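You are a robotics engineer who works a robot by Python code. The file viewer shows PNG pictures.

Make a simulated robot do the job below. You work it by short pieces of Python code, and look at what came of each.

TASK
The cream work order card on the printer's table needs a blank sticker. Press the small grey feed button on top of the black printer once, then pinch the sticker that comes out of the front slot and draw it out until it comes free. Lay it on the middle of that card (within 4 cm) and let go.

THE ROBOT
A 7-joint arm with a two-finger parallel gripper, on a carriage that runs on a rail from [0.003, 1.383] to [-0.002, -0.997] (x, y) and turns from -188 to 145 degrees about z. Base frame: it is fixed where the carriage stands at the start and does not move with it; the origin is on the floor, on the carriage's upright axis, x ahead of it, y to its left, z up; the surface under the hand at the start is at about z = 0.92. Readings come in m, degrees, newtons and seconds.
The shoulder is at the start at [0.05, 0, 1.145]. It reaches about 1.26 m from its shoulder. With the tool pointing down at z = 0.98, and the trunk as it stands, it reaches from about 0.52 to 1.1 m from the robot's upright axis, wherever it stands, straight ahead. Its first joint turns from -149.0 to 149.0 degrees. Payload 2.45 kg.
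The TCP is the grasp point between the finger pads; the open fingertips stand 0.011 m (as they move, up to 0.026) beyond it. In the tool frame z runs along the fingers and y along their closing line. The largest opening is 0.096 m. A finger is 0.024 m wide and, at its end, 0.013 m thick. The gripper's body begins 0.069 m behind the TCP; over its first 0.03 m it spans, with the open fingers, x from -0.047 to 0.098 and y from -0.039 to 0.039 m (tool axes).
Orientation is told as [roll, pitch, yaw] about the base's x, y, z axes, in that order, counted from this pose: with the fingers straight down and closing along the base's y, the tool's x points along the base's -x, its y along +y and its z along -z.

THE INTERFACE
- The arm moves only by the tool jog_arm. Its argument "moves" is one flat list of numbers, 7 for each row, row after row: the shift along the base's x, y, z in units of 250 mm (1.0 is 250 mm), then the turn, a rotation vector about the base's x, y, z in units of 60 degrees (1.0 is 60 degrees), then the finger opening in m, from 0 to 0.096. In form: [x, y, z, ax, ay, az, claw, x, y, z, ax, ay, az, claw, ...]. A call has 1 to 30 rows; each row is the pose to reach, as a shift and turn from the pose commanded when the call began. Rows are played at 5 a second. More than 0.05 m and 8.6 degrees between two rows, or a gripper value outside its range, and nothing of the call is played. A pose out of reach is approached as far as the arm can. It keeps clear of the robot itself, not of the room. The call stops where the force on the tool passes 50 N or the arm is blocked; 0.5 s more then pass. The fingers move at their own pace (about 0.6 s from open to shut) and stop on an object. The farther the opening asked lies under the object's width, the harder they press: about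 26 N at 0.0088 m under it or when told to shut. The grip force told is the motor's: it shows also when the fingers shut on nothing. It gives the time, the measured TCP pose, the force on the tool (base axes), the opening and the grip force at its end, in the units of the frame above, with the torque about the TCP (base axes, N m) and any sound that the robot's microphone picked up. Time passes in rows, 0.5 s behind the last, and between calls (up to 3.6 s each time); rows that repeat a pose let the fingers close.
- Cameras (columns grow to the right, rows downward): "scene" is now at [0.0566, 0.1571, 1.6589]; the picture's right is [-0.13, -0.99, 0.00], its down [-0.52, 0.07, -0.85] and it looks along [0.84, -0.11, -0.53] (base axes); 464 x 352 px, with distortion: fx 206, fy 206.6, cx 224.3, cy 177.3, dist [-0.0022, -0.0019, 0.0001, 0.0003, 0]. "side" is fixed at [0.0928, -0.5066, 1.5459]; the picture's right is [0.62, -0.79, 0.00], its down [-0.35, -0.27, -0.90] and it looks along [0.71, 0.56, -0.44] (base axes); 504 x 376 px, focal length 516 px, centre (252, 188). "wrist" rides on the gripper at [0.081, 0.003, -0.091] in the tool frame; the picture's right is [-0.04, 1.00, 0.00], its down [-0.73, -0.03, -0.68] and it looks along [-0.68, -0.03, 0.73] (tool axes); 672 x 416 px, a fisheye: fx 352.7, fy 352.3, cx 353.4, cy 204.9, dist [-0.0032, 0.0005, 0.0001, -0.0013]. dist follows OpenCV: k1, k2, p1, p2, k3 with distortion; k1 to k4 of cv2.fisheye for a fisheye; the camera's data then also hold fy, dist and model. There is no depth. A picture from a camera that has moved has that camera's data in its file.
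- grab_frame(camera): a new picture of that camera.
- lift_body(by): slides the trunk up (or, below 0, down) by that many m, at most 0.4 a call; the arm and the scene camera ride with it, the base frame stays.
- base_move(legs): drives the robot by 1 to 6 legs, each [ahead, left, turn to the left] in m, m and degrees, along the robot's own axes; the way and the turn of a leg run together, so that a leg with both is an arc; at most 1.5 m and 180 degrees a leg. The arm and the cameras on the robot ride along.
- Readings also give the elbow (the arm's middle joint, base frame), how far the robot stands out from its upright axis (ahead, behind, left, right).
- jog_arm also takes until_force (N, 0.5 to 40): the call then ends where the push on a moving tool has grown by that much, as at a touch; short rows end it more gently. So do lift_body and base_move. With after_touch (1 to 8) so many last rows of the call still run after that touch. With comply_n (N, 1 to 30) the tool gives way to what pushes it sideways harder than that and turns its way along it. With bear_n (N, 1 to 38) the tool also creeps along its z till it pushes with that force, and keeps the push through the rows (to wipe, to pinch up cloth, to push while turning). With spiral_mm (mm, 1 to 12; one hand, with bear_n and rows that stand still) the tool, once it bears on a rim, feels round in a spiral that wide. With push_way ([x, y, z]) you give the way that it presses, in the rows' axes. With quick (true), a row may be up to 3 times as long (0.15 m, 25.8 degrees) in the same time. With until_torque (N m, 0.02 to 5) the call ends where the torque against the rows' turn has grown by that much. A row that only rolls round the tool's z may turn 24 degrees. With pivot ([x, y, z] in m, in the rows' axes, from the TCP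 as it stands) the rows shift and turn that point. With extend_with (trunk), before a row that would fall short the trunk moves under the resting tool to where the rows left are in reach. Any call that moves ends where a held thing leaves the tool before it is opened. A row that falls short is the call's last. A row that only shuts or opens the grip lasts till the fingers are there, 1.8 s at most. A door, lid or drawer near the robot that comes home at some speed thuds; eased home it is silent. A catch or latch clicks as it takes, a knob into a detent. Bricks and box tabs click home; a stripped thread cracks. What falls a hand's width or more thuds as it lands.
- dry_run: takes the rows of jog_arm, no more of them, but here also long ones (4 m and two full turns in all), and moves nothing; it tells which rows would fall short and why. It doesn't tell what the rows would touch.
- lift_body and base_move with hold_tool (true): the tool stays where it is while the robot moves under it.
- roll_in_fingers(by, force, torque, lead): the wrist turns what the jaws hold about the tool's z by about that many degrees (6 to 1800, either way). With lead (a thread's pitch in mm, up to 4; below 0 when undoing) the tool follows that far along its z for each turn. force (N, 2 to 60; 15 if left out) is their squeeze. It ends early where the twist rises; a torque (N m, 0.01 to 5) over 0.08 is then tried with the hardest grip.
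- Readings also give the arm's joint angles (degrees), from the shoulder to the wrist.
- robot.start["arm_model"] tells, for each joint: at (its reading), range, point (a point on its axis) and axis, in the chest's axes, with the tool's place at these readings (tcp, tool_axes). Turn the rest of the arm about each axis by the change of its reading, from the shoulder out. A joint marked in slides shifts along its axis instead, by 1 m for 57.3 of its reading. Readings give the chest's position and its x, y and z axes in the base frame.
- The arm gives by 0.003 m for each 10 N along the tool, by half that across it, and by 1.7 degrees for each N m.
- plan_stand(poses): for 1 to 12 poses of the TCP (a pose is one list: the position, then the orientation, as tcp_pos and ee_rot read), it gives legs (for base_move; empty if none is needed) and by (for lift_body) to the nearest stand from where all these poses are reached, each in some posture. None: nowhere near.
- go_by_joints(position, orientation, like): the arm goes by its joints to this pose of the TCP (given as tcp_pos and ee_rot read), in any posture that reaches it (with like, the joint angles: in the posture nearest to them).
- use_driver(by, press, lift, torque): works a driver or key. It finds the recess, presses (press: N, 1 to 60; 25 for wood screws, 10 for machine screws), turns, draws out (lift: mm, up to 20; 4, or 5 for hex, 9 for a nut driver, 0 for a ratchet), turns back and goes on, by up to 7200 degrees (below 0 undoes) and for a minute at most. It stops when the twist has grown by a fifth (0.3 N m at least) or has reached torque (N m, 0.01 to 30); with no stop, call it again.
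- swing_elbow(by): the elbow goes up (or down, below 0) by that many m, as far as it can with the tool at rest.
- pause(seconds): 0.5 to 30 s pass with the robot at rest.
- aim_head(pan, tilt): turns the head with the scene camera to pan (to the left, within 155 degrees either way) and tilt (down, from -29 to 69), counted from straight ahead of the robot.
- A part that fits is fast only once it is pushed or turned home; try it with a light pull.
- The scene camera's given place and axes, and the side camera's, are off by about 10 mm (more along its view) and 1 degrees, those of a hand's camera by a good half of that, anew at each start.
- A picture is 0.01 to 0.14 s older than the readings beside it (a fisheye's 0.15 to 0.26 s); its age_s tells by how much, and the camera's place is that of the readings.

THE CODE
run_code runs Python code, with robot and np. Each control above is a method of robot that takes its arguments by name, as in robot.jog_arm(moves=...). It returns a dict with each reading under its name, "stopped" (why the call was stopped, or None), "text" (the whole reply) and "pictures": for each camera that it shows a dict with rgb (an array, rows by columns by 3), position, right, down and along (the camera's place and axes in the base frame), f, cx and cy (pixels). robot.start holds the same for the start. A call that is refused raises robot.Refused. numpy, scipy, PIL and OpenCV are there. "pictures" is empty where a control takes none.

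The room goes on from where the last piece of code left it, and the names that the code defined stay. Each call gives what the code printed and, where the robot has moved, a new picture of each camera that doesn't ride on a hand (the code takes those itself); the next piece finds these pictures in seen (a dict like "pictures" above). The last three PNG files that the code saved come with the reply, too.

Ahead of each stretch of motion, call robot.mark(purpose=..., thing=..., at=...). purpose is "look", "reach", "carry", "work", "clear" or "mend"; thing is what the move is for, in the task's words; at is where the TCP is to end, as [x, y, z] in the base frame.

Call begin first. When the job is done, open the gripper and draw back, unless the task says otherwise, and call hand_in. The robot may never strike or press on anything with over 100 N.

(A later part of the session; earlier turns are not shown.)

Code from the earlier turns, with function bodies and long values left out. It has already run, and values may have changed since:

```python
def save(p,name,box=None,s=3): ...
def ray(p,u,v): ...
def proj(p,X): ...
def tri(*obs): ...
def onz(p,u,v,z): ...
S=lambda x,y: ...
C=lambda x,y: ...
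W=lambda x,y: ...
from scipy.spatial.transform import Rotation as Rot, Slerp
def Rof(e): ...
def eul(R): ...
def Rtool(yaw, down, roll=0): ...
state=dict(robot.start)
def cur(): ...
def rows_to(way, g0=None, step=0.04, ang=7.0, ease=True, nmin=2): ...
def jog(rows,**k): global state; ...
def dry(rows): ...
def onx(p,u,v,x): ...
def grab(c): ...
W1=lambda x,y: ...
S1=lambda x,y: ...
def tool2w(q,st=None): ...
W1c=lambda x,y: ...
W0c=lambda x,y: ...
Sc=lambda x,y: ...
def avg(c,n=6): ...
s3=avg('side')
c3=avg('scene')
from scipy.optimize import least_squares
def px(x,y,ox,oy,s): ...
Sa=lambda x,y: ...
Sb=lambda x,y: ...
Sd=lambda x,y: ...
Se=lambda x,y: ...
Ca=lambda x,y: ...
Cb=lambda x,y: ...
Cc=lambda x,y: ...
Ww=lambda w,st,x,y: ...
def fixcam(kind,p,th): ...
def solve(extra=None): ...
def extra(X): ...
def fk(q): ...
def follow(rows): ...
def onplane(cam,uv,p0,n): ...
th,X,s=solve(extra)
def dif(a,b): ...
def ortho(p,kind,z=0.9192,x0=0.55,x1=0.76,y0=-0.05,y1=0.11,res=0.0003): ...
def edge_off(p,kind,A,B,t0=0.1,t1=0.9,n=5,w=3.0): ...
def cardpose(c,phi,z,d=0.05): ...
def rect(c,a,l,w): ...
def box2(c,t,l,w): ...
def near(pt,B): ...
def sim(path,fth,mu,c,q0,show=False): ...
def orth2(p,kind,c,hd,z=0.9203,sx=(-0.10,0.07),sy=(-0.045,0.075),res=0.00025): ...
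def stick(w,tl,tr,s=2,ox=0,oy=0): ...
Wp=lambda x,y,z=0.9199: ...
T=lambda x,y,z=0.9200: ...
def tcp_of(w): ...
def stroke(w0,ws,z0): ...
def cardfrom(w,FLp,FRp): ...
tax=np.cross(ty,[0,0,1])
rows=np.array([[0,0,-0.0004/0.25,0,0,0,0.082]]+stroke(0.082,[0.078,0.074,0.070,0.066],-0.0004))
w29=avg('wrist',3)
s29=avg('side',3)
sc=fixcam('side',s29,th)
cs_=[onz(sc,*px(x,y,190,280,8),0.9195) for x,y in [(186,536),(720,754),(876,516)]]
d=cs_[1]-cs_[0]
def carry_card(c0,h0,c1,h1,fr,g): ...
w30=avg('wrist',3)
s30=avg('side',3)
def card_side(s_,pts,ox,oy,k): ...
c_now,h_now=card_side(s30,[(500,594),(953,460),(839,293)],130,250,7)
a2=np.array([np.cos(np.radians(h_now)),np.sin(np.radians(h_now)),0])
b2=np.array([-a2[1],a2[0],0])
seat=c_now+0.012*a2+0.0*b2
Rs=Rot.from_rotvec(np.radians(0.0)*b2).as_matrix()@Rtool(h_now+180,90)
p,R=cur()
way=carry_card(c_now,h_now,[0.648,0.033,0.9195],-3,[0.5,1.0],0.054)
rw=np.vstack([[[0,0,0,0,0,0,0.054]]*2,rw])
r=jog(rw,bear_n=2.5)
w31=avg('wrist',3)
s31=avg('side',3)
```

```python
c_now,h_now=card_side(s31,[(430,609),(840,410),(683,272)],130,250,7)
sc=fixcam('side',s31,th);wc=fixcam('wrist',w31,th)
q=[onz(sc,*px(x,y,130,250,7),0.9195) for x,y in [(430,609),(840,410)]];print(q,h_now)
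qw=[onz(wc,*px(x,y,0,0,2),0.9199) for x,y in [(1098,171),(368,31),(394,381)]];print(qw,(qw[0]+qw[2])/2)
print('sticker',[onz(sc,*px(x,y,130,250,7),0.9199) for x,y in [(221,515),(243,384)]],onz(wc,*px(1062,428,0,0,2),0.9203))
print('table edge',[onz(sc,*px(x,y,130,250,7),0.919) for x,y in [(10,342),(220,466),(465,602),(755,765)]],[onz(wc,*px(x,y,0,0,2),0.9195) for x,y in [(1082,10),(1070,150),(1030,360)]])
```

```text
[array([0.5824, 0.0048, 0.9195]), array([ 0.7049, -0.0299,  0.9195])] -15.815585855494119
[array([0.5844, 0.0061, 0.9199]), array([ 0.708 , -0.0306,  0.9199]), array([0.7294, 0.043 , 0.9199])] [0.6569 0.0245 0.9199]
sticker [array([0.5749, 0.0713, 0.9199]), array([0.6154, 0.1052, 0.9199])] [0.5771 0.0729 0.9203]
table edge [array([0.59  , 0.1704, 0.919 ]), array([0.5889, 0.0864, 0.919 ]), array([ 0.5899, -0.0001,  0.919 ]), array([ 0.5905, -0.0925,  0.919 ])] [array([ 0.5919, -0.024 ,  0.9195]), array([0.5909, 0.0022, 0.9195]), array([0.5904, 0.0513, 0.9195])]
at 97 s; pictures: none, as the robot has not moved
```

```python
p,R=cur()
way=carry_card([0.656,0.025,0.9195],-16,[0.646,0.032,0.9195],2,[1.0],0.054)
robot.mark(purpose='mend',thing='cream work order card, back to its place',at=[float(x) for x in way[-1][0]])
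rw=rows_to(way,step=0.003,ang=2.5)
r=jog(rw,bear_n=3.5)
w32=avg('wrist',3);s32=avg('side',3)
save(w32,'wrist.png',None,2)
save(s32,'side.png',(130,250,280,360),7)
```

```text
t: 99.5
tcp_pos: [0.6485, 0.0406, 0.9435]
ee_rot: [0.1, -0.7, 104.7]
contact_force: [0.3, -0.5, 3.4]
moment: [-0.04, 0.01, -0.02]
grip_width: 0.0537
grip_force: 0.2
joint angles: [-3.7, 91.5, 4.0, 4.0, 0.6, -91.8, -101.1]
elbow: [0.5493, 0.0317, 1.1571]
joints allow a turn about the tool's z of: [270.0, -70.0]
trunk travel left (down, up): [-0.65, 0.06]
robot x, y, heading: [0.0013, -0.0003, -0.1]
stands out: [0.695, 0.267, 1.593, 1.208]
chest position: [-0.0005, 0.0002, 1.1446]
chest axes: [[1.0, 0.0, 0.0001], [0.0, 1.0, 0.0], [-0.0001, 0.0, 1.0]]
head pan, tilt: [-7.2, 31.9]
at 100 s; pictures: scene, side, wrist.png, side.png
```

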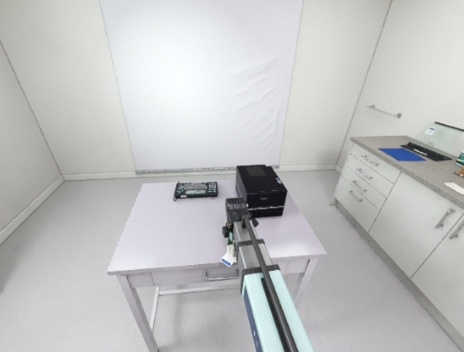

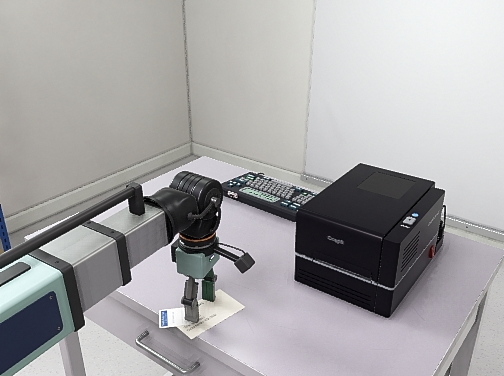

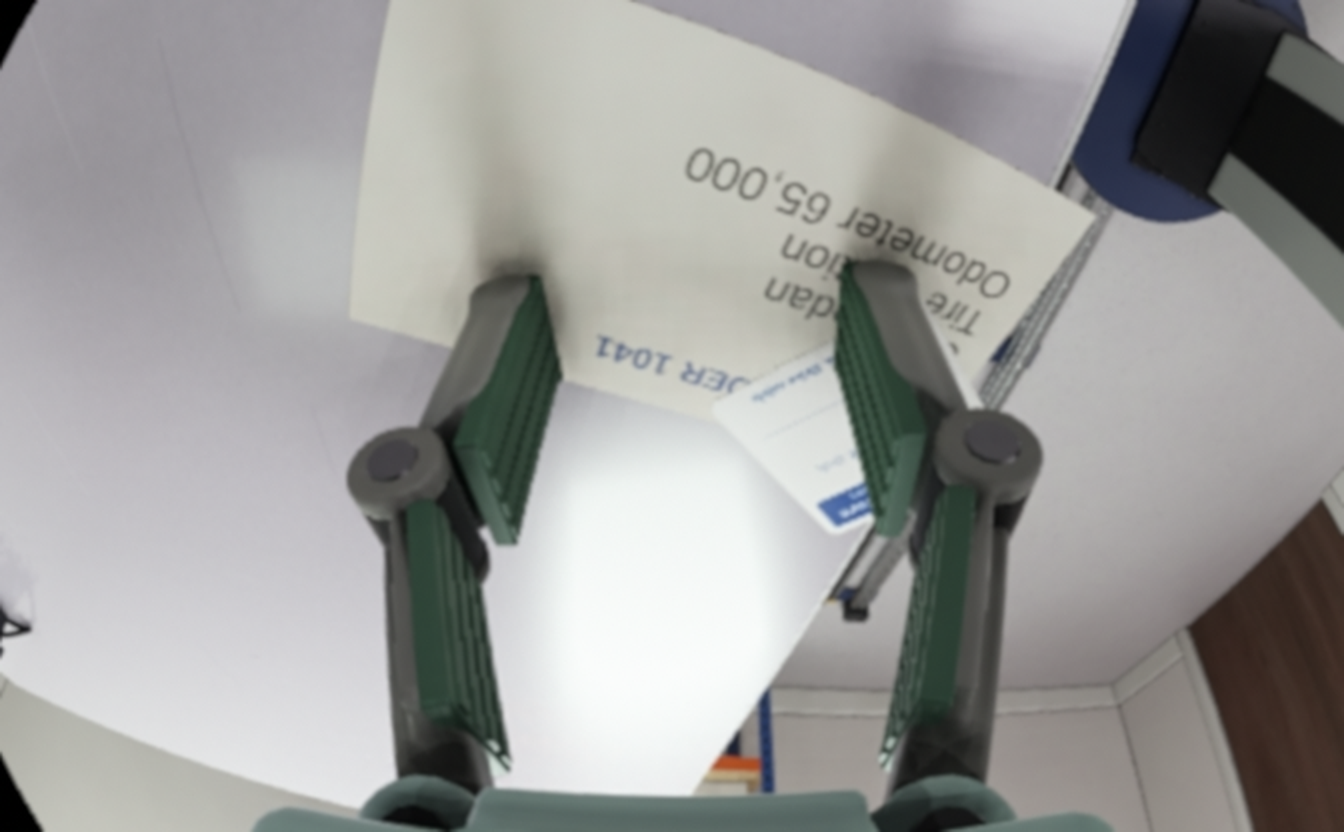

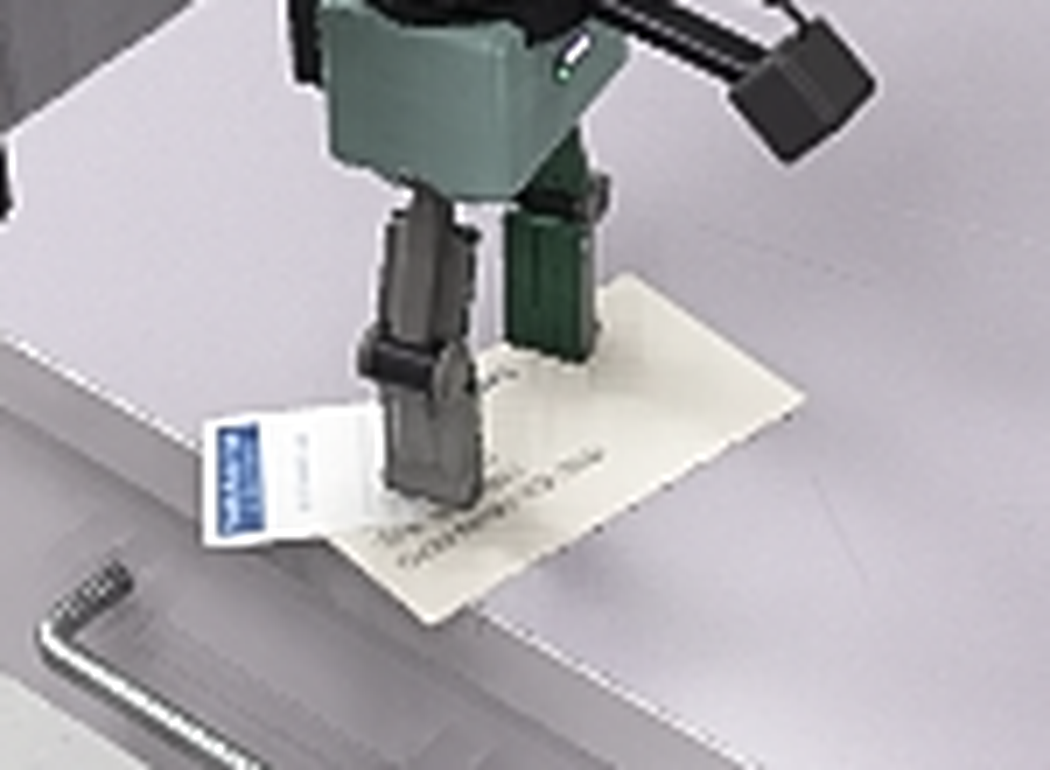

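```python
sc=fixcam('side',s32,th)
q=[onz(sc,*px(x,y,130,250,7),0.9195) for x,y in [(431,627),(806,398),(628,272)]];d=q[1]-q[0]
c_now=(q[0]+q[2])/2;h_now=np.degrees(np.arctan2(d[1],d[0]));print(q,c_now,h_now)
TL,TR=[onz(sc,*px(x,y,130,250,7),0.9199) for x,y in [(200,549),(201,417)]];print(TL,TR,np.linalg.norm(TR-TL))
hs=h_now+147.5-180;es=np.array([np.cos(np.radians(hs)),np.sin(np.radians(hs)),0]);us=np.array([-es[1],es[0],0])
a2=np.array([np.cos(np.radians(h_now)),np.sin(np.radians(h_now)),0]);b2=np.array([-a2[1],a2[0],0])
print(hs,'TL by card',c_now-0.089*a2+0.023*b2)
for u_,d_ in [(0.008,0.014),(0.010,0.013),(0.012,0.012)]:
    tipc=TL+u_*us+d_*es;print(u_,d_,tipc,'corners',tipc+0.012*us,tipc-0.012*us,'card s',((tipc+0.012*us-c_now)@a2).round(4))
def follow2(poses,yb,q):
    q=np.array(q,float)
    for p_,R_ in poses:
        def f(v):
            a,B=fk(np.r_[v[:3],v[2],v[3:]]);return np.r_[(a+[0,yb,0]-p_)*5,Rot.from_matrix(B@R_.T).as_rotvec()]
        v=least_squares(f,np.r_[q[:3],q[4:]]).x;q=np.r_[v[:3],v[2],v[3:]];print(np.round(p_,3),'wrist',(p_-R_[:,2]*.2166).round(3),q.round(0))
tipc=TL+0.01*us+0.013*es
def tcp_at(tip,R_): return np.array(tip)-R_[:,2]*0.026
for yb in (-0.28,):
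    follow2([(np.array([0.64,0.04,0.99]),Rtool(194,90)),(np.array([0.6,0.06,1.0]),Rtool(120,90)),(np.array([0.58,0.07,0.99]),Rtool(40,80)),(np.array([0.55,0.08,0.97]),Rtool(-20,45)),(tcp_at(tipc-0.035*es,Rtool(hs,3)),Rtool(hs,3)),(tcp_at(tipc,Rtool(hs,3)),Rtool(hs,3)),(tcp_at([0.63,0.033,0.933],Rtool(-8,22)),Rtool(-8,22)),(tcp_at([0.62,0.033,0.925],Rtool(-8,70)),Rtool(-8,70))],yb,state['joint angles'])
```

```text
[array([0.5779, 0.0001, 0.9195]), array([ 0.7033, -0.0196,  0.9195]), array([0.7165, 0.0547, 0.9195])] [0.6472 0.0274 0.9195] -8.928042120854343
[0.5627 0.0662 0.9199] [0.5989 0.1041 0.9199] 0.05241039973135104
-41.42804212085434 TL by card [0.5628 0.0639 0.9195]
0.008 0.014 [0.5785 0.0629 0.9199] corners [0.5864 0.0719 0.9199] [0.5706 0.0539 0.9199] card s -0.0669
0.01 0.013 [0.5791 0.0651 0.9199] corners [0.587  0.0741 0.9199] [0.5711 0.0561 0.9199] card s -0.0667
0.012 0.012 [0.5796 0.0673 0.9199] corners [0.5876 0.0763 0.9199] [0.5717 0.0583 0.9199] card s -0.0665
[0.64 0.04 0.99] wrist [0.64  0.04  1.207] [-28.  95.   6.   6.   0. -95. -76.]
[0.6  0.06 1.  ] wrist [0.6   0.06  1.217] [-32.  96.   5.   5.   0. -96.   2.]
[0.58 0.07 0.99] wrist [0.551 0.046 1.203] [-33.  96.   4.   4.   1. -86.  83.]
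[0.55 0.08 0.97] wrist [0.406 0.132 1.123] [-49.  88.   2.   2. -43. -74. 167.]
[0.533 0.105 0.921] wrist [0.371 0.249 0.933] [-59.  71.   6.   6. -84. -99. 200.]
[0.56  0.082 0.921] wrist [0.397 0.225 0.933] [-55.  71.   5.   5. -85. -95. 199.]
[0.606 0.036 0.943] wrist [0.407 0.064 1.024] [-44.  76.   1.   1. -73. -50. 180.]
[0.611 0.034 0.949] wrist [0.538 0.045 1.153] [-34.  91.   4.   4. -14. -76. 133.]
at 100 s; pictures: none, as the robot has not moved
```

```python
print('handle',tri((fixcam('side',s3,th),138.5,341.5),(fixcam('scene',c3,th),206.5,279.5)),tri((fixcam('side',s3,th),186,372),(fixcam('scene',c3,th),237.5,277.5)))
p,R=cur()
up=np.array([0.615,0.06,0.995])
robot.mark(purpose='mend',thing='sticker, to pinch it at the table edge',at=[float(x) for x in up])
rw=rows_to([(p+[0,0,0.012],R,0.054),(up,Rtool(-30,80,180),0.03)],g0=0.054,step=0.02,ang=7.5)
r=jog(rw)
r=robot.base_move(legs=[[0,-0.28,0]],hold_tool=True);state=r;print(r['text'])
s33=avg('side',3);c33=avg('scene',3)
save(s33,'side.png',None,2.5)
```

```text
handle (array([0.5845, 0.1595, 0.8184]), [0.0024, 0.0024]) (array([0.5796, 0.025 , 0.8217]), [0.0038, 0.0038])
t: 101.9
tcp_pos: [0.6147, 0.0608, 0.9938]
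ee_rot: [-10.2, 0.3, 60.3]
contact_force: [-1.0, 0.4, 0.0]
moment: [0.01, 0.02, 0.0]
grip_width: 0.0298
grip_force: 0.0
joint angles: [-8.5, 96.7, 2.3, 2.3, -6.6, -88.8, -52.1]
elbow: [0.4826, 0.0615, 1.1963]
joints allow a turn about the tool's z of: [220.0, -120.0]
trunk travel left (down, up): [-0.65, 0.06]
robot x, y, heading: [0.0013, -0.0003, -0.1]
stands out: [0.647, 0.267, 1.593, 1.208]
chest position: [-0.0004, 0.0002, 1.1446]
chest axes: [[1.0, 0.0, 0.0], [0.0, 1.0, 0.0], [0.0, 0.0, 1.0]]
head pan, tilt: [-7.2, 31.9]
t: 108.1
tcp_pos: [0.6154, 0.0606, 0.9968]
ee_rot: [-10.1, 0.3, 60.2]
contact_force: [0.8, 0.5, -0.5]
moment: [0.01, 0.02, 0.0]
grip_width: 0.0298
grip_force: 0.0
joint angles: [-34.1, 95.6, 5.3, 5.3, -9.3, -91.4, -26.9]
elbow: [0.4997, 0.0253, 1.2017]
trunk travel left (down, up): [-0.65, 0.06]
robot x, y, heading: [-0.0019, -0.2786, -0.2]
stands out: [0.648, 0.267, 1.87, 0.931]
chest position: [-0.0004, -0.277, 1.1449]
chest axes: [[1.0, -0.004, 0.0], [0.004, 1.0, 0.0], [0.0, 0.0, 1.0]]
head pan, tilt: [-7.2, 31.9]
at 108 s; pictures: scene, side, side.png
```

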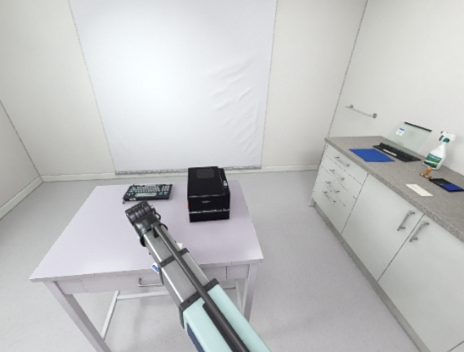

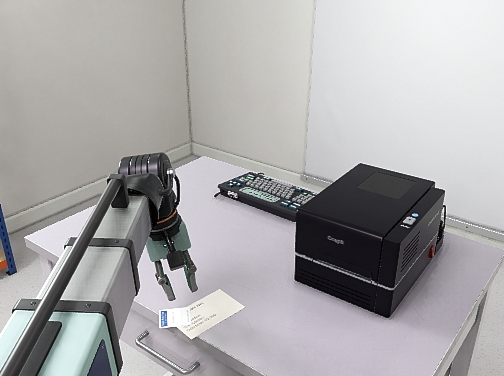

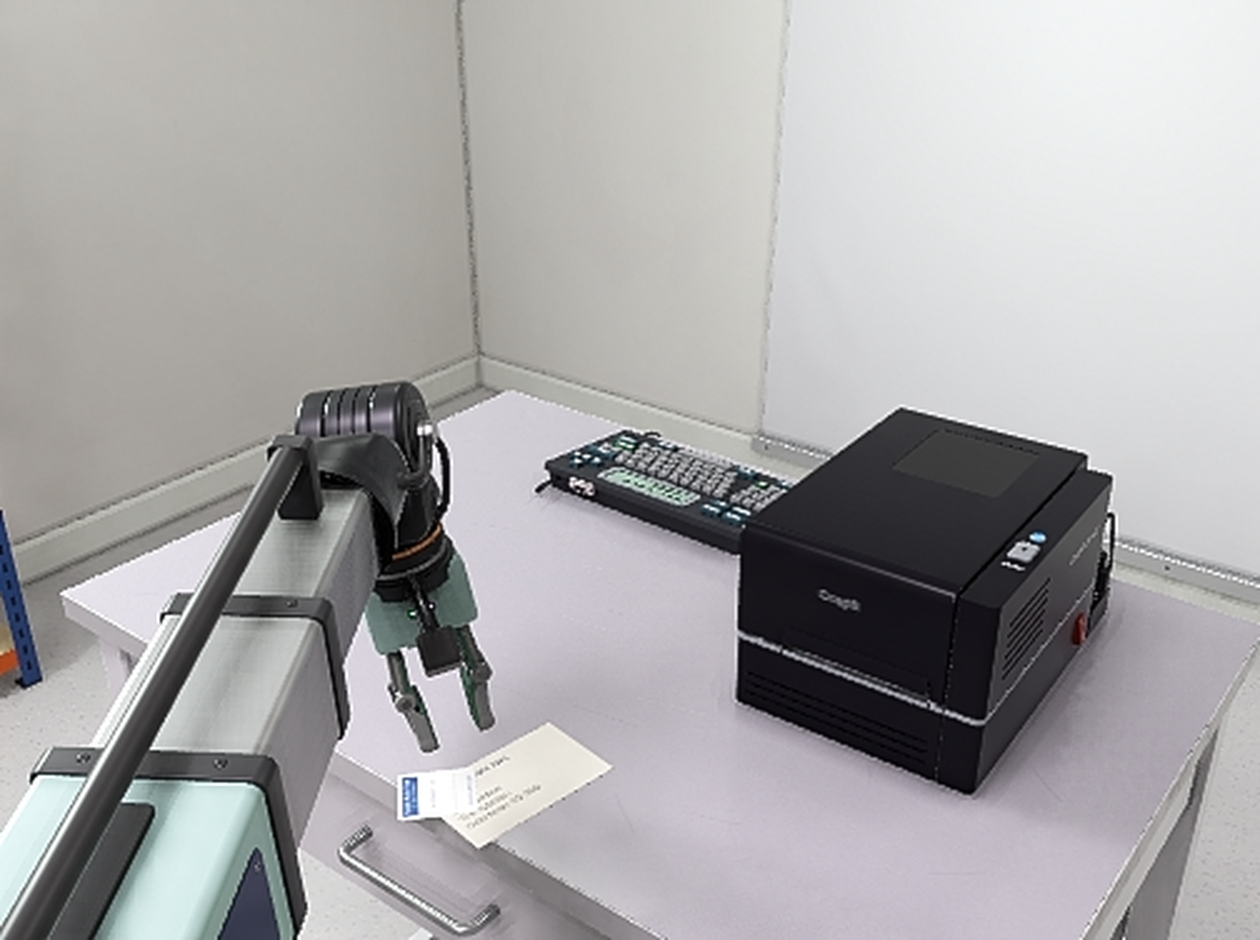

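```python
TL=np.array([0.5627,0.0655,0.9202])
tipc=TL+0.010*us+0.012*es
Rp=Rtool(hs,2.5,180)
pre=tcp_at(tipc-0.025*es,Rp)
way=[([0.56,0.088,0.985],Rtool(hs,50,180),0.026),([0.539,0.099,0.95],Rtool(hs,22,180),0.022),(pre,Rp,0.022)]
rw=rows_to(way,g0=0.03,step=0.025,ang=6)
d=robot.dry_run(moves=[float(x) for x in np.ravel(rw)])['text'];print(d)
if 'every row is in reach' in d:
    robot.mark(purpose='mend',thing='sticker, to pinch it at the table edge',at=[float(x) for x in pre])
    r=jog(rw)
    w34=avg('wrist',3);s34=avg('side',3)
    save(w34,'wrist.png',None,2)
    save(s34,'side.png',(100,250,260,376),7)
```

```text
every row is in reach
t: 112.0
tcp_pos: [0.5391, 0.0988, 0.9194]
ee_rot: [-87.6, -0.1, 48.5]
contact_force: [0.3, 0.3, -0.7]
moment: [-0.02, 0.01, 0.02]
grip_width: 0.0223
grip_force: 0.1
joint angles: [-58.0, 70.6, 5.5, 5.5, -84.6, -97.9, 20.0]
elbow: [0.3258, 0.1634, 0.9606]
joints allow a turn about the tool's z of: [150.0, -190.0]
trunk travel left (down, up): [-0.65, 0.06]
robot x, y, heading: [-0.0019, -0.2787, -0.2]
stands out: [0.566, 0.267, 1.87, 0.931]
chest position: [-0.0004, -0.277, 1.1449]
chest axes: [[1.0, -0.004, 0.0], [0.004, 1.0, 0.0], [0.0, 0.0, 1.0]]
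head pan, tilt: [-7.2, 31.9]
at 112 s; pictures: scene, side, wrist.png, side.png
```

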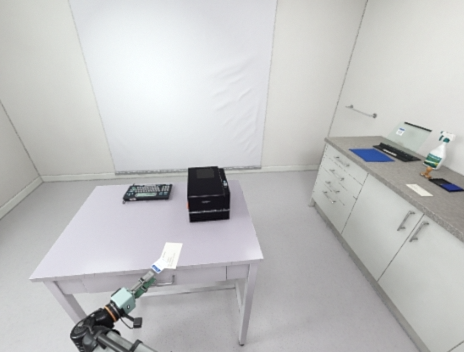

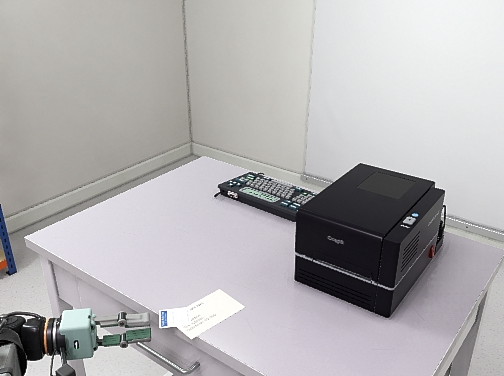

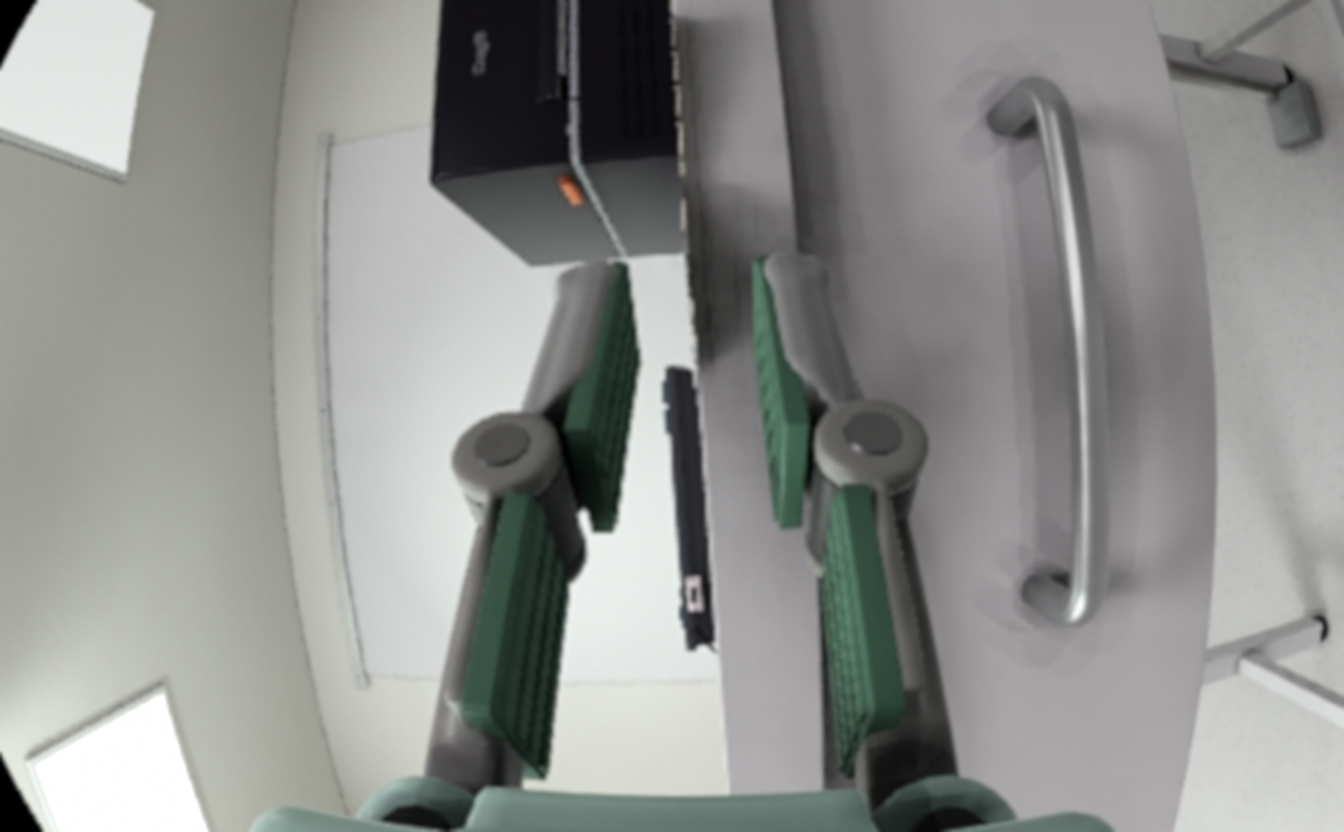

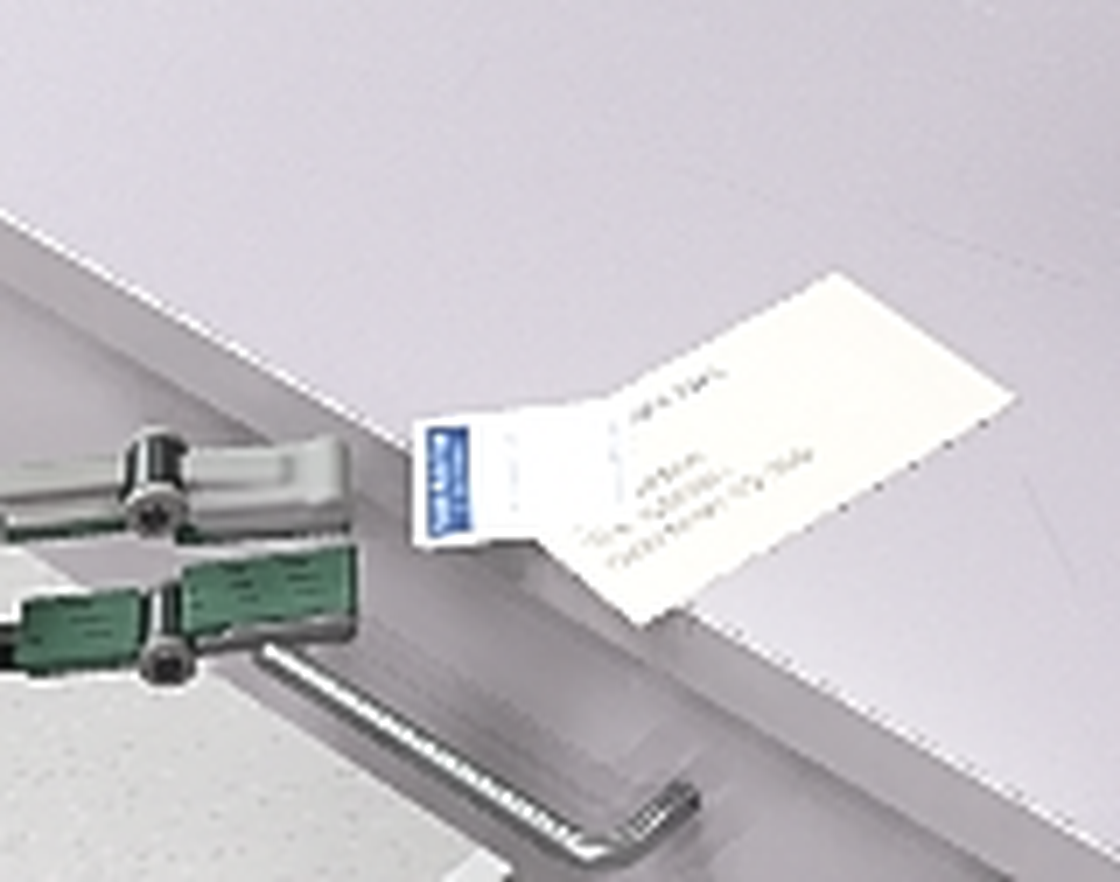

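```python
save(s34,'side.png',(135,300,195,355),18)
sc=fixcam('side',s34,th);p,R=tcp_of(w34);print(p,eul(R))
pts=np.array([p+R@q for q in [[0.012,-0.0115,0.0255],[-0.012,-0.0115,0.0255],[0.012,0.0115,0.0255],[-0.012,0.0115,0.0255]]])
print(pts,(proj(sc,pts)-[135,300]+.5)*18-.5)
print((proj(sc,np.array([TL,TL+0.051*us]))-[135,300]+.5)*18-.5)
save(w34,'wrist.png',(300,0,400,200),6)
```

```text
[0.5395 0.0989 0.9208] [-87.6203  -0.1873  48.3951]
[[0.5509 0.0727 0.9312]
 [0.5668 0.0906 0.9313]
 [0.5502 0.0734 0.9082]
 [0.5662 0.0913 0.9083]] [[281.1699 460.6189]
 [276.7178 301.0178]
 [291.7412 643.1553]
 [287.0988 481.1424]]
[[430.1418 512.8801]
 [412.6487 184.4123]]
at 112 s; pictures: side.png, wrist.png
```

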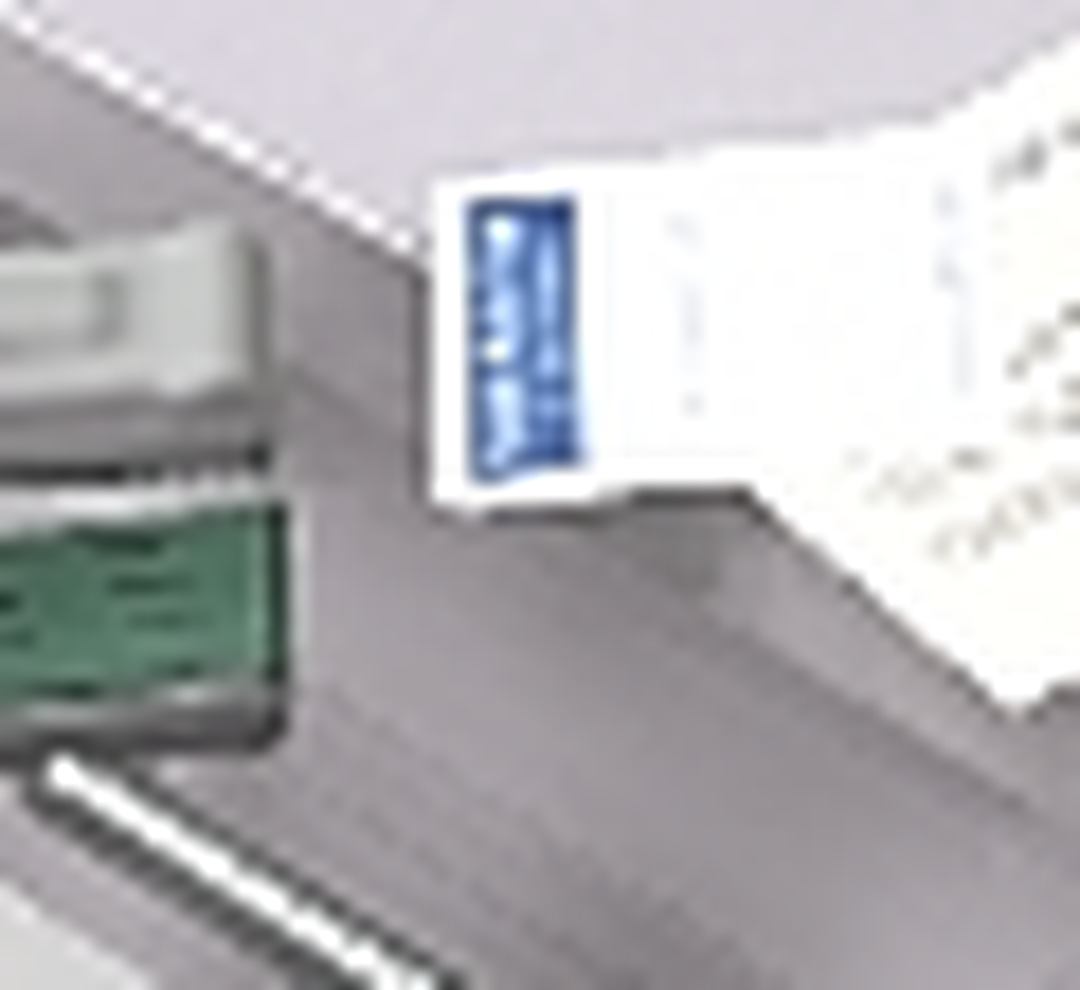

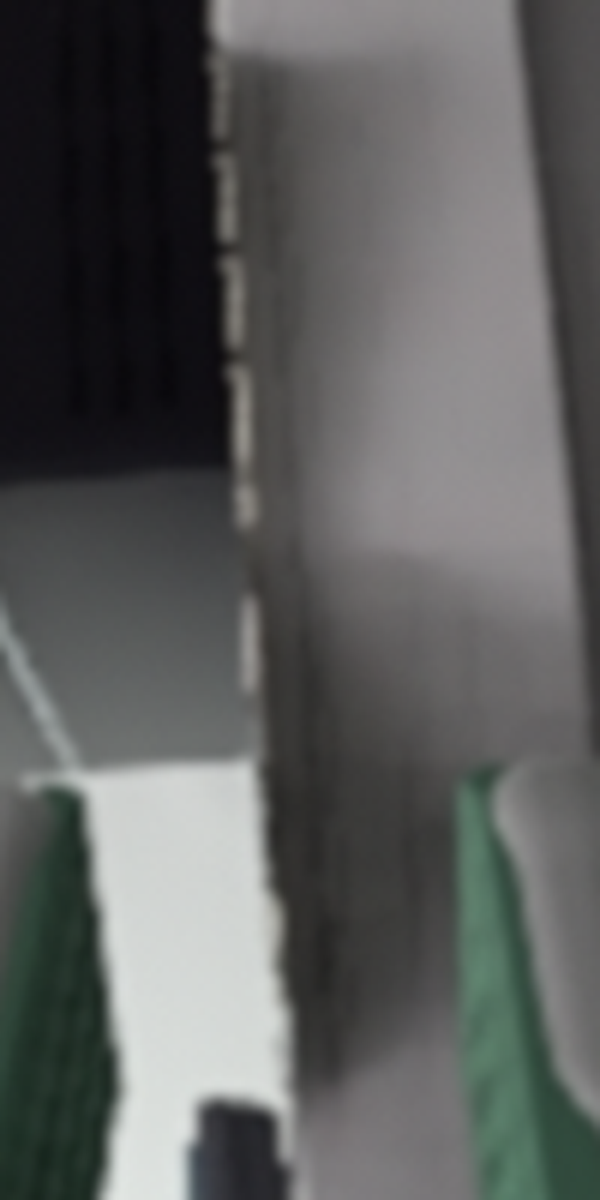

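```python
p,R=cur()
tgt=p+0.0256*es+0.0015*us+[0,0,0.0012]
robot.mark(purpose='mend',thing='sticker, to pinch it at the table edge',at=[float(x) for x in tgt])
rw=rows_to([(tgt,R,0.012)],g0=0.022,step=0.005)
r=jog(rw,until_force=3)
if not r['stopped']:
    r=jog(np.array([[0,0,0,0,0,0,g] for g in (0.006,0.0,0.0)]))
w35=avg('wrist',3);s35=avg('side',3)
save(w35,'wrist.png',(250,0,450,280),4)
save(s35,'side.png',(100,250,260,376),7)
```

```text
t: 114.0
tcp_pos: [0.5611, 0.083, 0.9193]
ee_rot: [-87.6, -0.1, 48.5]
contact_force: [-1.1, 0.7, -0.2]
moment: [0.01, -0.03, -0.01]
grip_width: 0.0123
grip_force: 0.0
joint angles: [-55.4, 70.6, 5.4, 5.4, -85.5, -95.5, 19.9]
elbow: [0.3451, 0.1521, 0.9621]
joints allow a turn about the tool's z of: [150.0, -190.0]
trunk travel left (down, up): [-0.65, 0.06]
robot x, y, heading: [-0.0019, -0.2787, -0.2]
stands out: [0.588, 0.267, 1.87, 0.931]
chest position: [-0.0005, -0.2771, 1.1449]
chest axes: [[1.0, -0.004, 0.0], [0.004, 1.0, 0.0], [0.0, 0.0, 1.0]]
head pan, tilt: [-7.2, 31.9]
t: 115.2
tcp_pos: [0.5628, 0.0812, 0.9211]
ee_rot: [-88.1, -0.1, 48.5]
contact_force: [-0.1, -0.1, 2.4]
mean force: [0.31, -0.02, 1.7]
moment: [-0.08, -0.1, 0.0]
grip_width: 0.0007
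grip_force: 21.2
joint angles: [-55.4, 70.5, 5.4, 5.4, -85.9, -95.6, 19.9]
elbow: [0.3451, 0.1521, 0.9621]
joints allow a turn about the tool's z of: [150.0, -190.0]
trunk travel left (down, up): [-0.65, 0.06]
robot x, y, heading: [-0.0019, -0.2787, -0.2]
stands out: [0.587, 0.267, 1.87, 0.931]
chest position: [-0.0006, -0.2771, 1.1449]
chest axes: [[1.0, -0.004, 0.0001], [0.004, 1.0, 0.0001], [-0.0001, -0.0001, 1.0]]
head pan, tilt: [-7.2, 31.9]
at 115 s; pictures: scene, side, wrist.png, side.png
```

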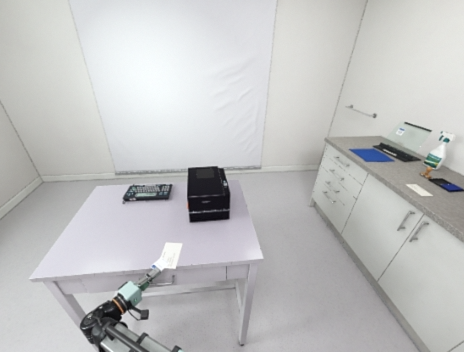

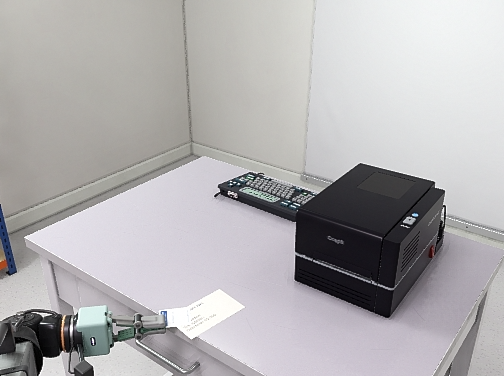

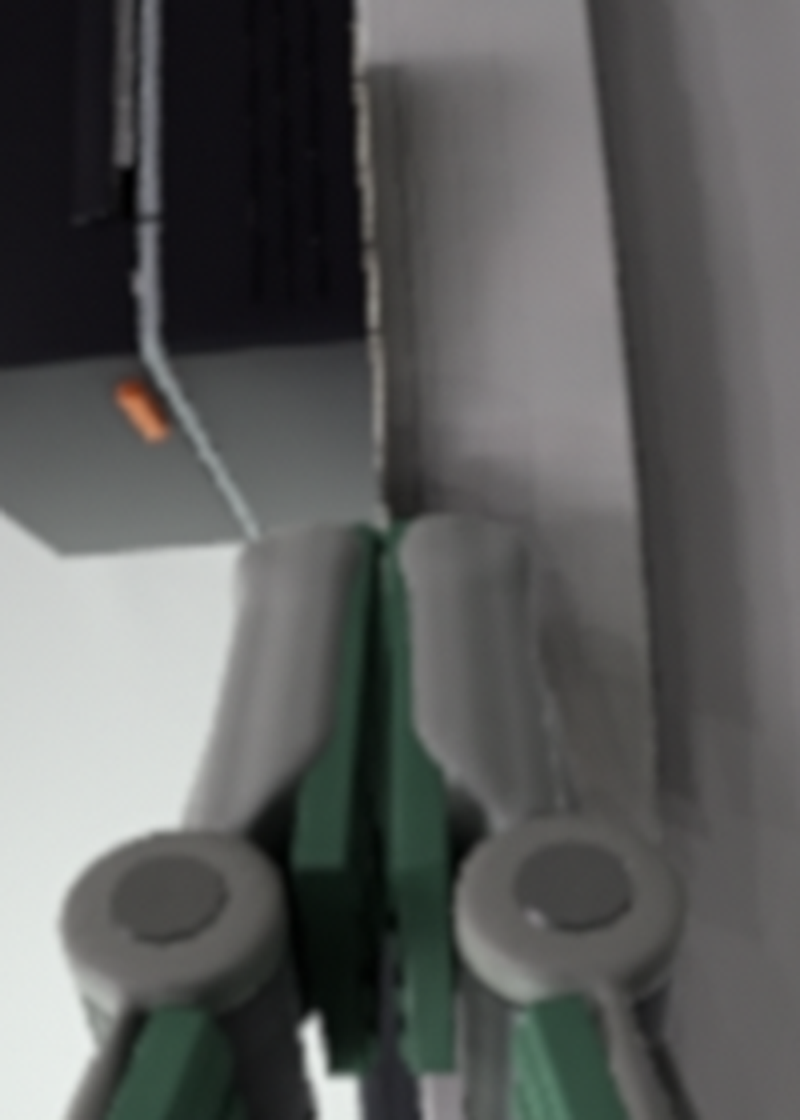

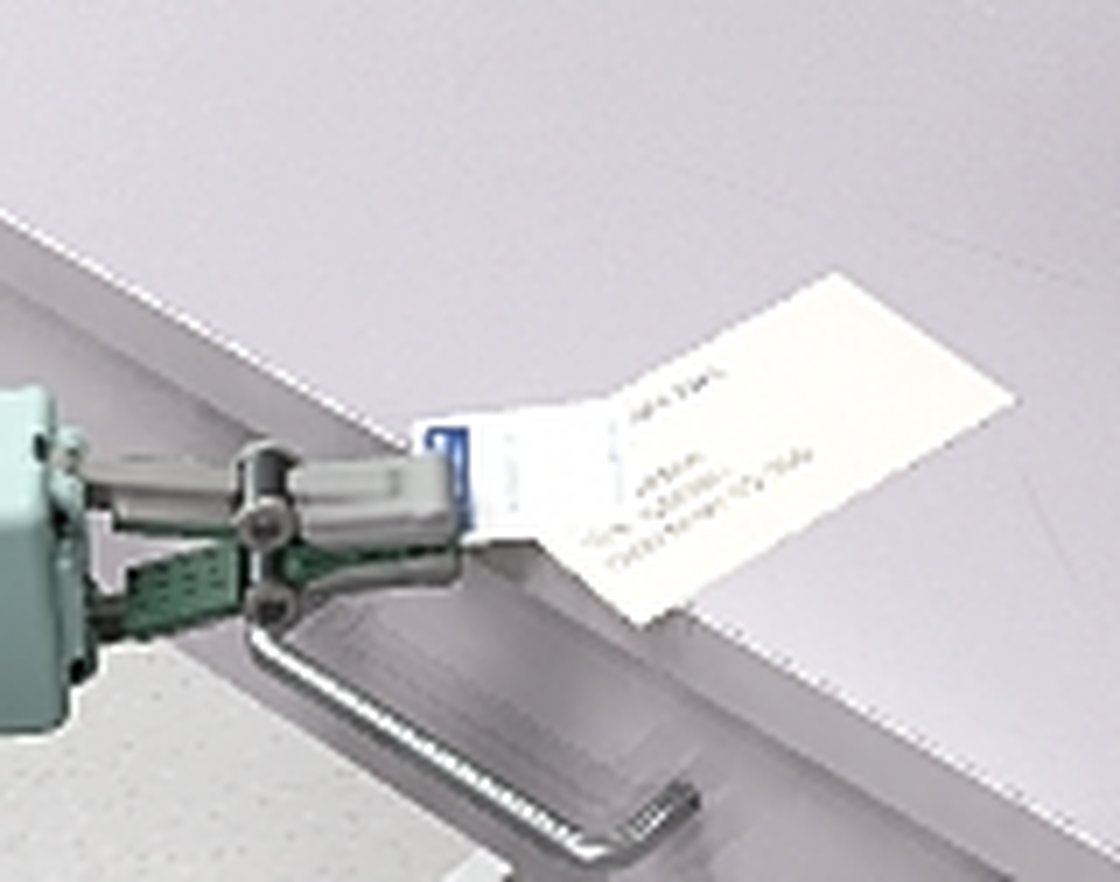

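```python
p,R=cur()
robot.mark(purpose='mend',thing='sticker, off the corner of the card',at=[float(x) for x in p+[0,0,0.012]])
rw=rows_to([(p+[0,0,0.012],R,0.0)],step=0.003)
r=jog(rw)
w36=avg('wrist',3);s36=avg('side',3)
save(w36,'wrist.png',(250,0,450,280),4)
save(s36,'side.png',(100,250,260,376),7)
```

```text
t: 116.9
tcp_pos: [0.5618, 0.082, 0.9324]
ee_rot: [-87.6, 0.0, 48.6]
contact_force: [1.0, 0.1, 0.2]
moment: [-0.01, -0.01, -0.03]
grip_width: 0.0005
grip_force: 20.8
joint angles: [-55.4, 71.6, 5.3, 5.3, -85.6, -95.6, 18.8]
elbow: [0.3436, 0.1468, 0.9725]
joints allow a turn about the tool's z of: [150.0, -190.0]
trunk travel left (down, up): [-0.65, 0.06]
robot x, y, heading: [-0.0019, -0.2787, -0.2]
stands out: [0.587, 0.267, 1.87, 0.931]
chest position: [-0.0005, -0.2771, 1.1449]
chest axes: [[1.0, -0.004, 0.0], [0.004, 1.0, 0.0], [0.0, 0.0, 1.0]]
head pan, tilt: [-7.2, 31.9]
at 117 s; pictures: scene, side, wrist.png, side.png
```

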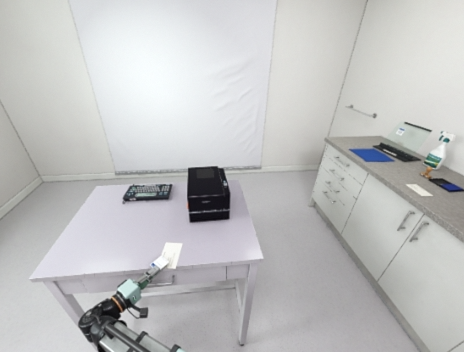

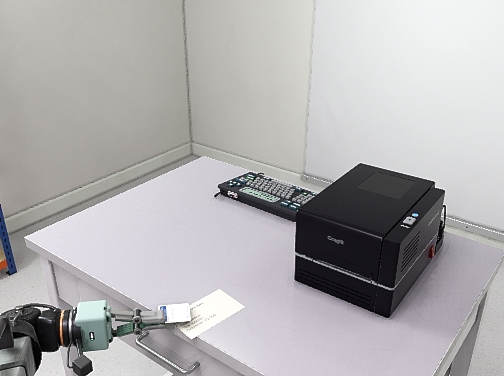

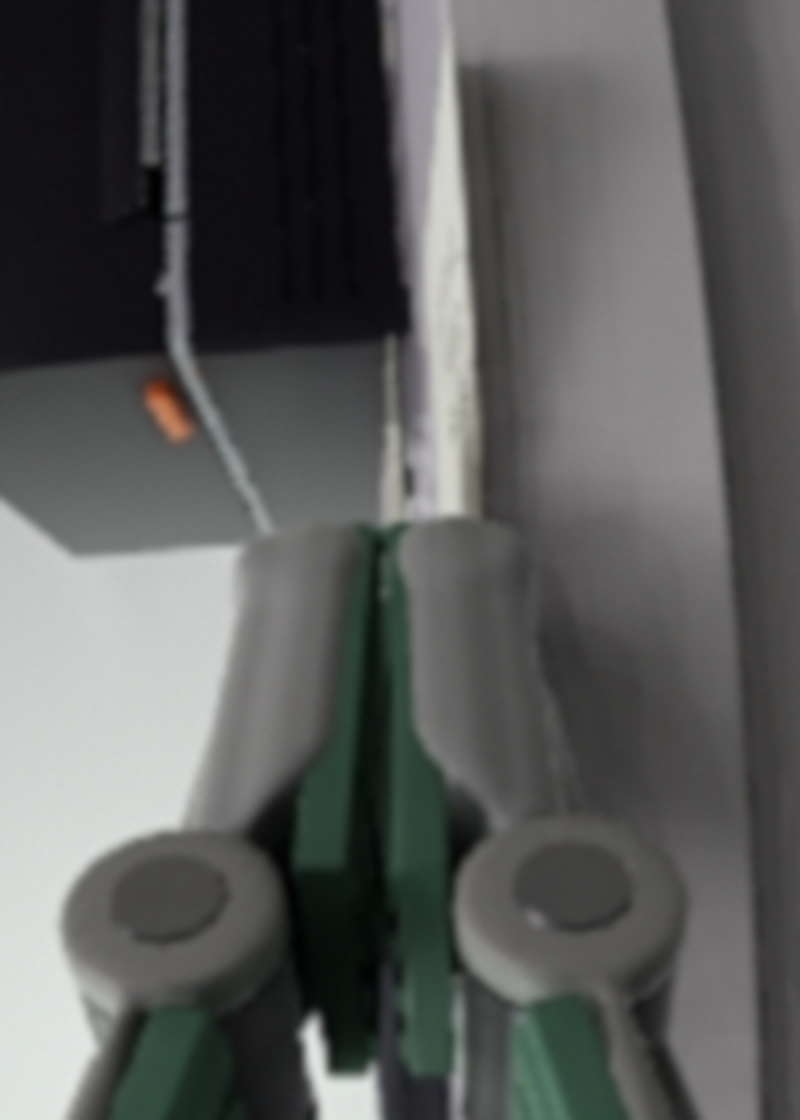

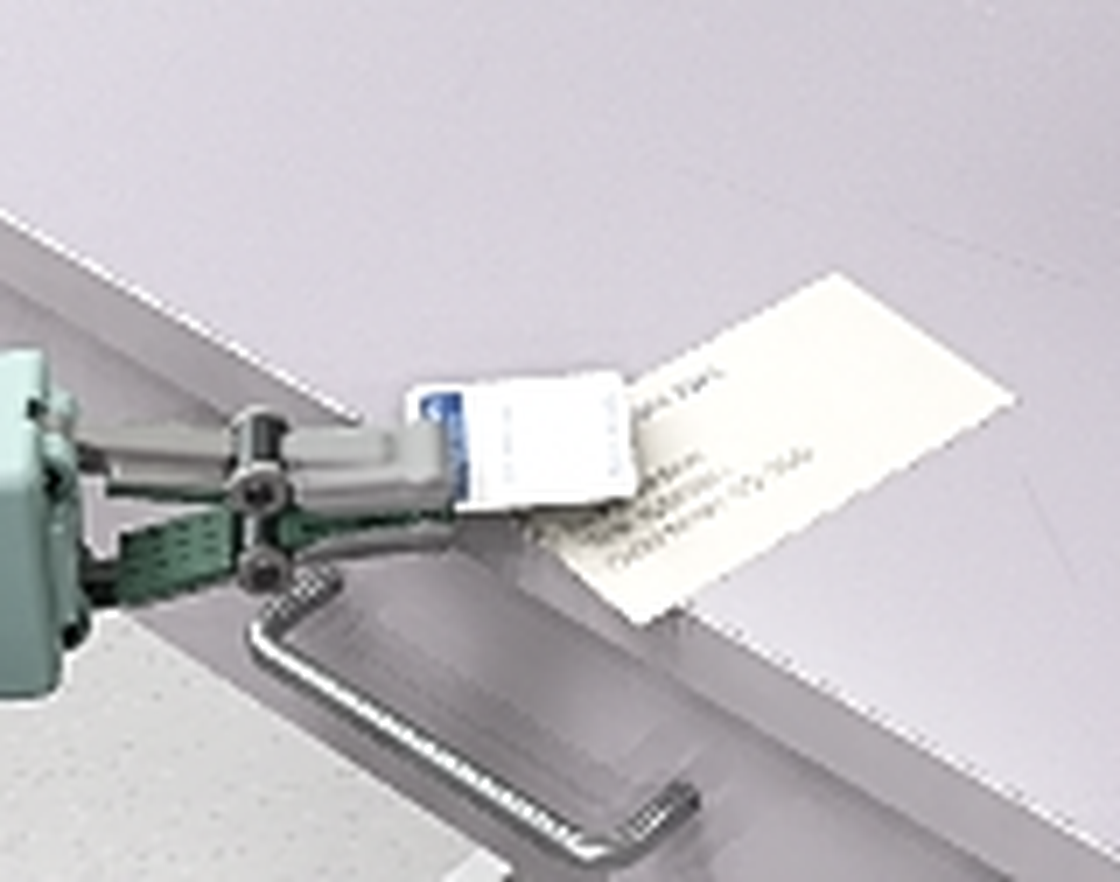

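```python
save(s36,'side.png',(145,290,205,335),18)
sc=fixcam('side',s36,th);wc=fixcam('wrist',w36,th);p,R=tcp_of(w36)
for nm,(x,y) in dict(TR=(403,384),BR=(626,370),BL=(641,497)).items():
    Y=onplane(sc,px(x,y,100,250,7),p,R[:,1]);print(nm,Y,R.T@(Y-p))
Y,e_=tri((sc,*px(641,497,100,250,7)),(wc,*px(391,335,250,0,4)));print('BL tri',R.T@(Y-p),e_)
print('wrist pred',(proj(wc,np.array([p+R@q for q in [[0.009,0,0.073],[0.009,0.002,0.073],[-0.042,0,0.073],[-0.042,0.003,0.073],[0.009,0,0.026],[0.009,0,0.015]]]))-[250,0]+.5)*4-.5)
print('side pred tips',(proj(sc,np.array([p+R@q for q in [[0.012,0,0.026],[-0.012,0,0.026],[0.012,0.013,0.026],[0.012,-0.013,0.026],[-0.012,-0.013,0.026]]]))-[145,290]+.5)*18-.5)
print(R)
```

```text
TR [0.596  0.1024 0.9337] [-0.039  -0.      0.0115]
BR [0.6381 0.0616 0.9312] [-0.0365 -0.      0.0701]
BL [0.6035 0.0235 0.931 ] [ 0.0149 -0.      0.0696]
BL tri [ 0.0123 -0.0002  0.0692] [0.0019, 0.0019]
wrist pred [[405.2063 336.3287]
 [421.7934 335.698 ]
 [421.4984 671.4954]
 [442.8068 670.7894]
 [403.1673 534.3524]
 [402.5352 599.9783]]
side pred tips [[392.8437 582.1803]
 [382.1078 424.4664]
 [397.0832 685.4931]
 [388.5516 477.5846]
 [377.8481 321.2889]]
[[-0.665  -0.0276  0.7464]
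 [-0.7469  0.0308 -0.6642]
 [-0.0047 -0.9992 -0.0411]]
at 117 s; pictures: side.png
```

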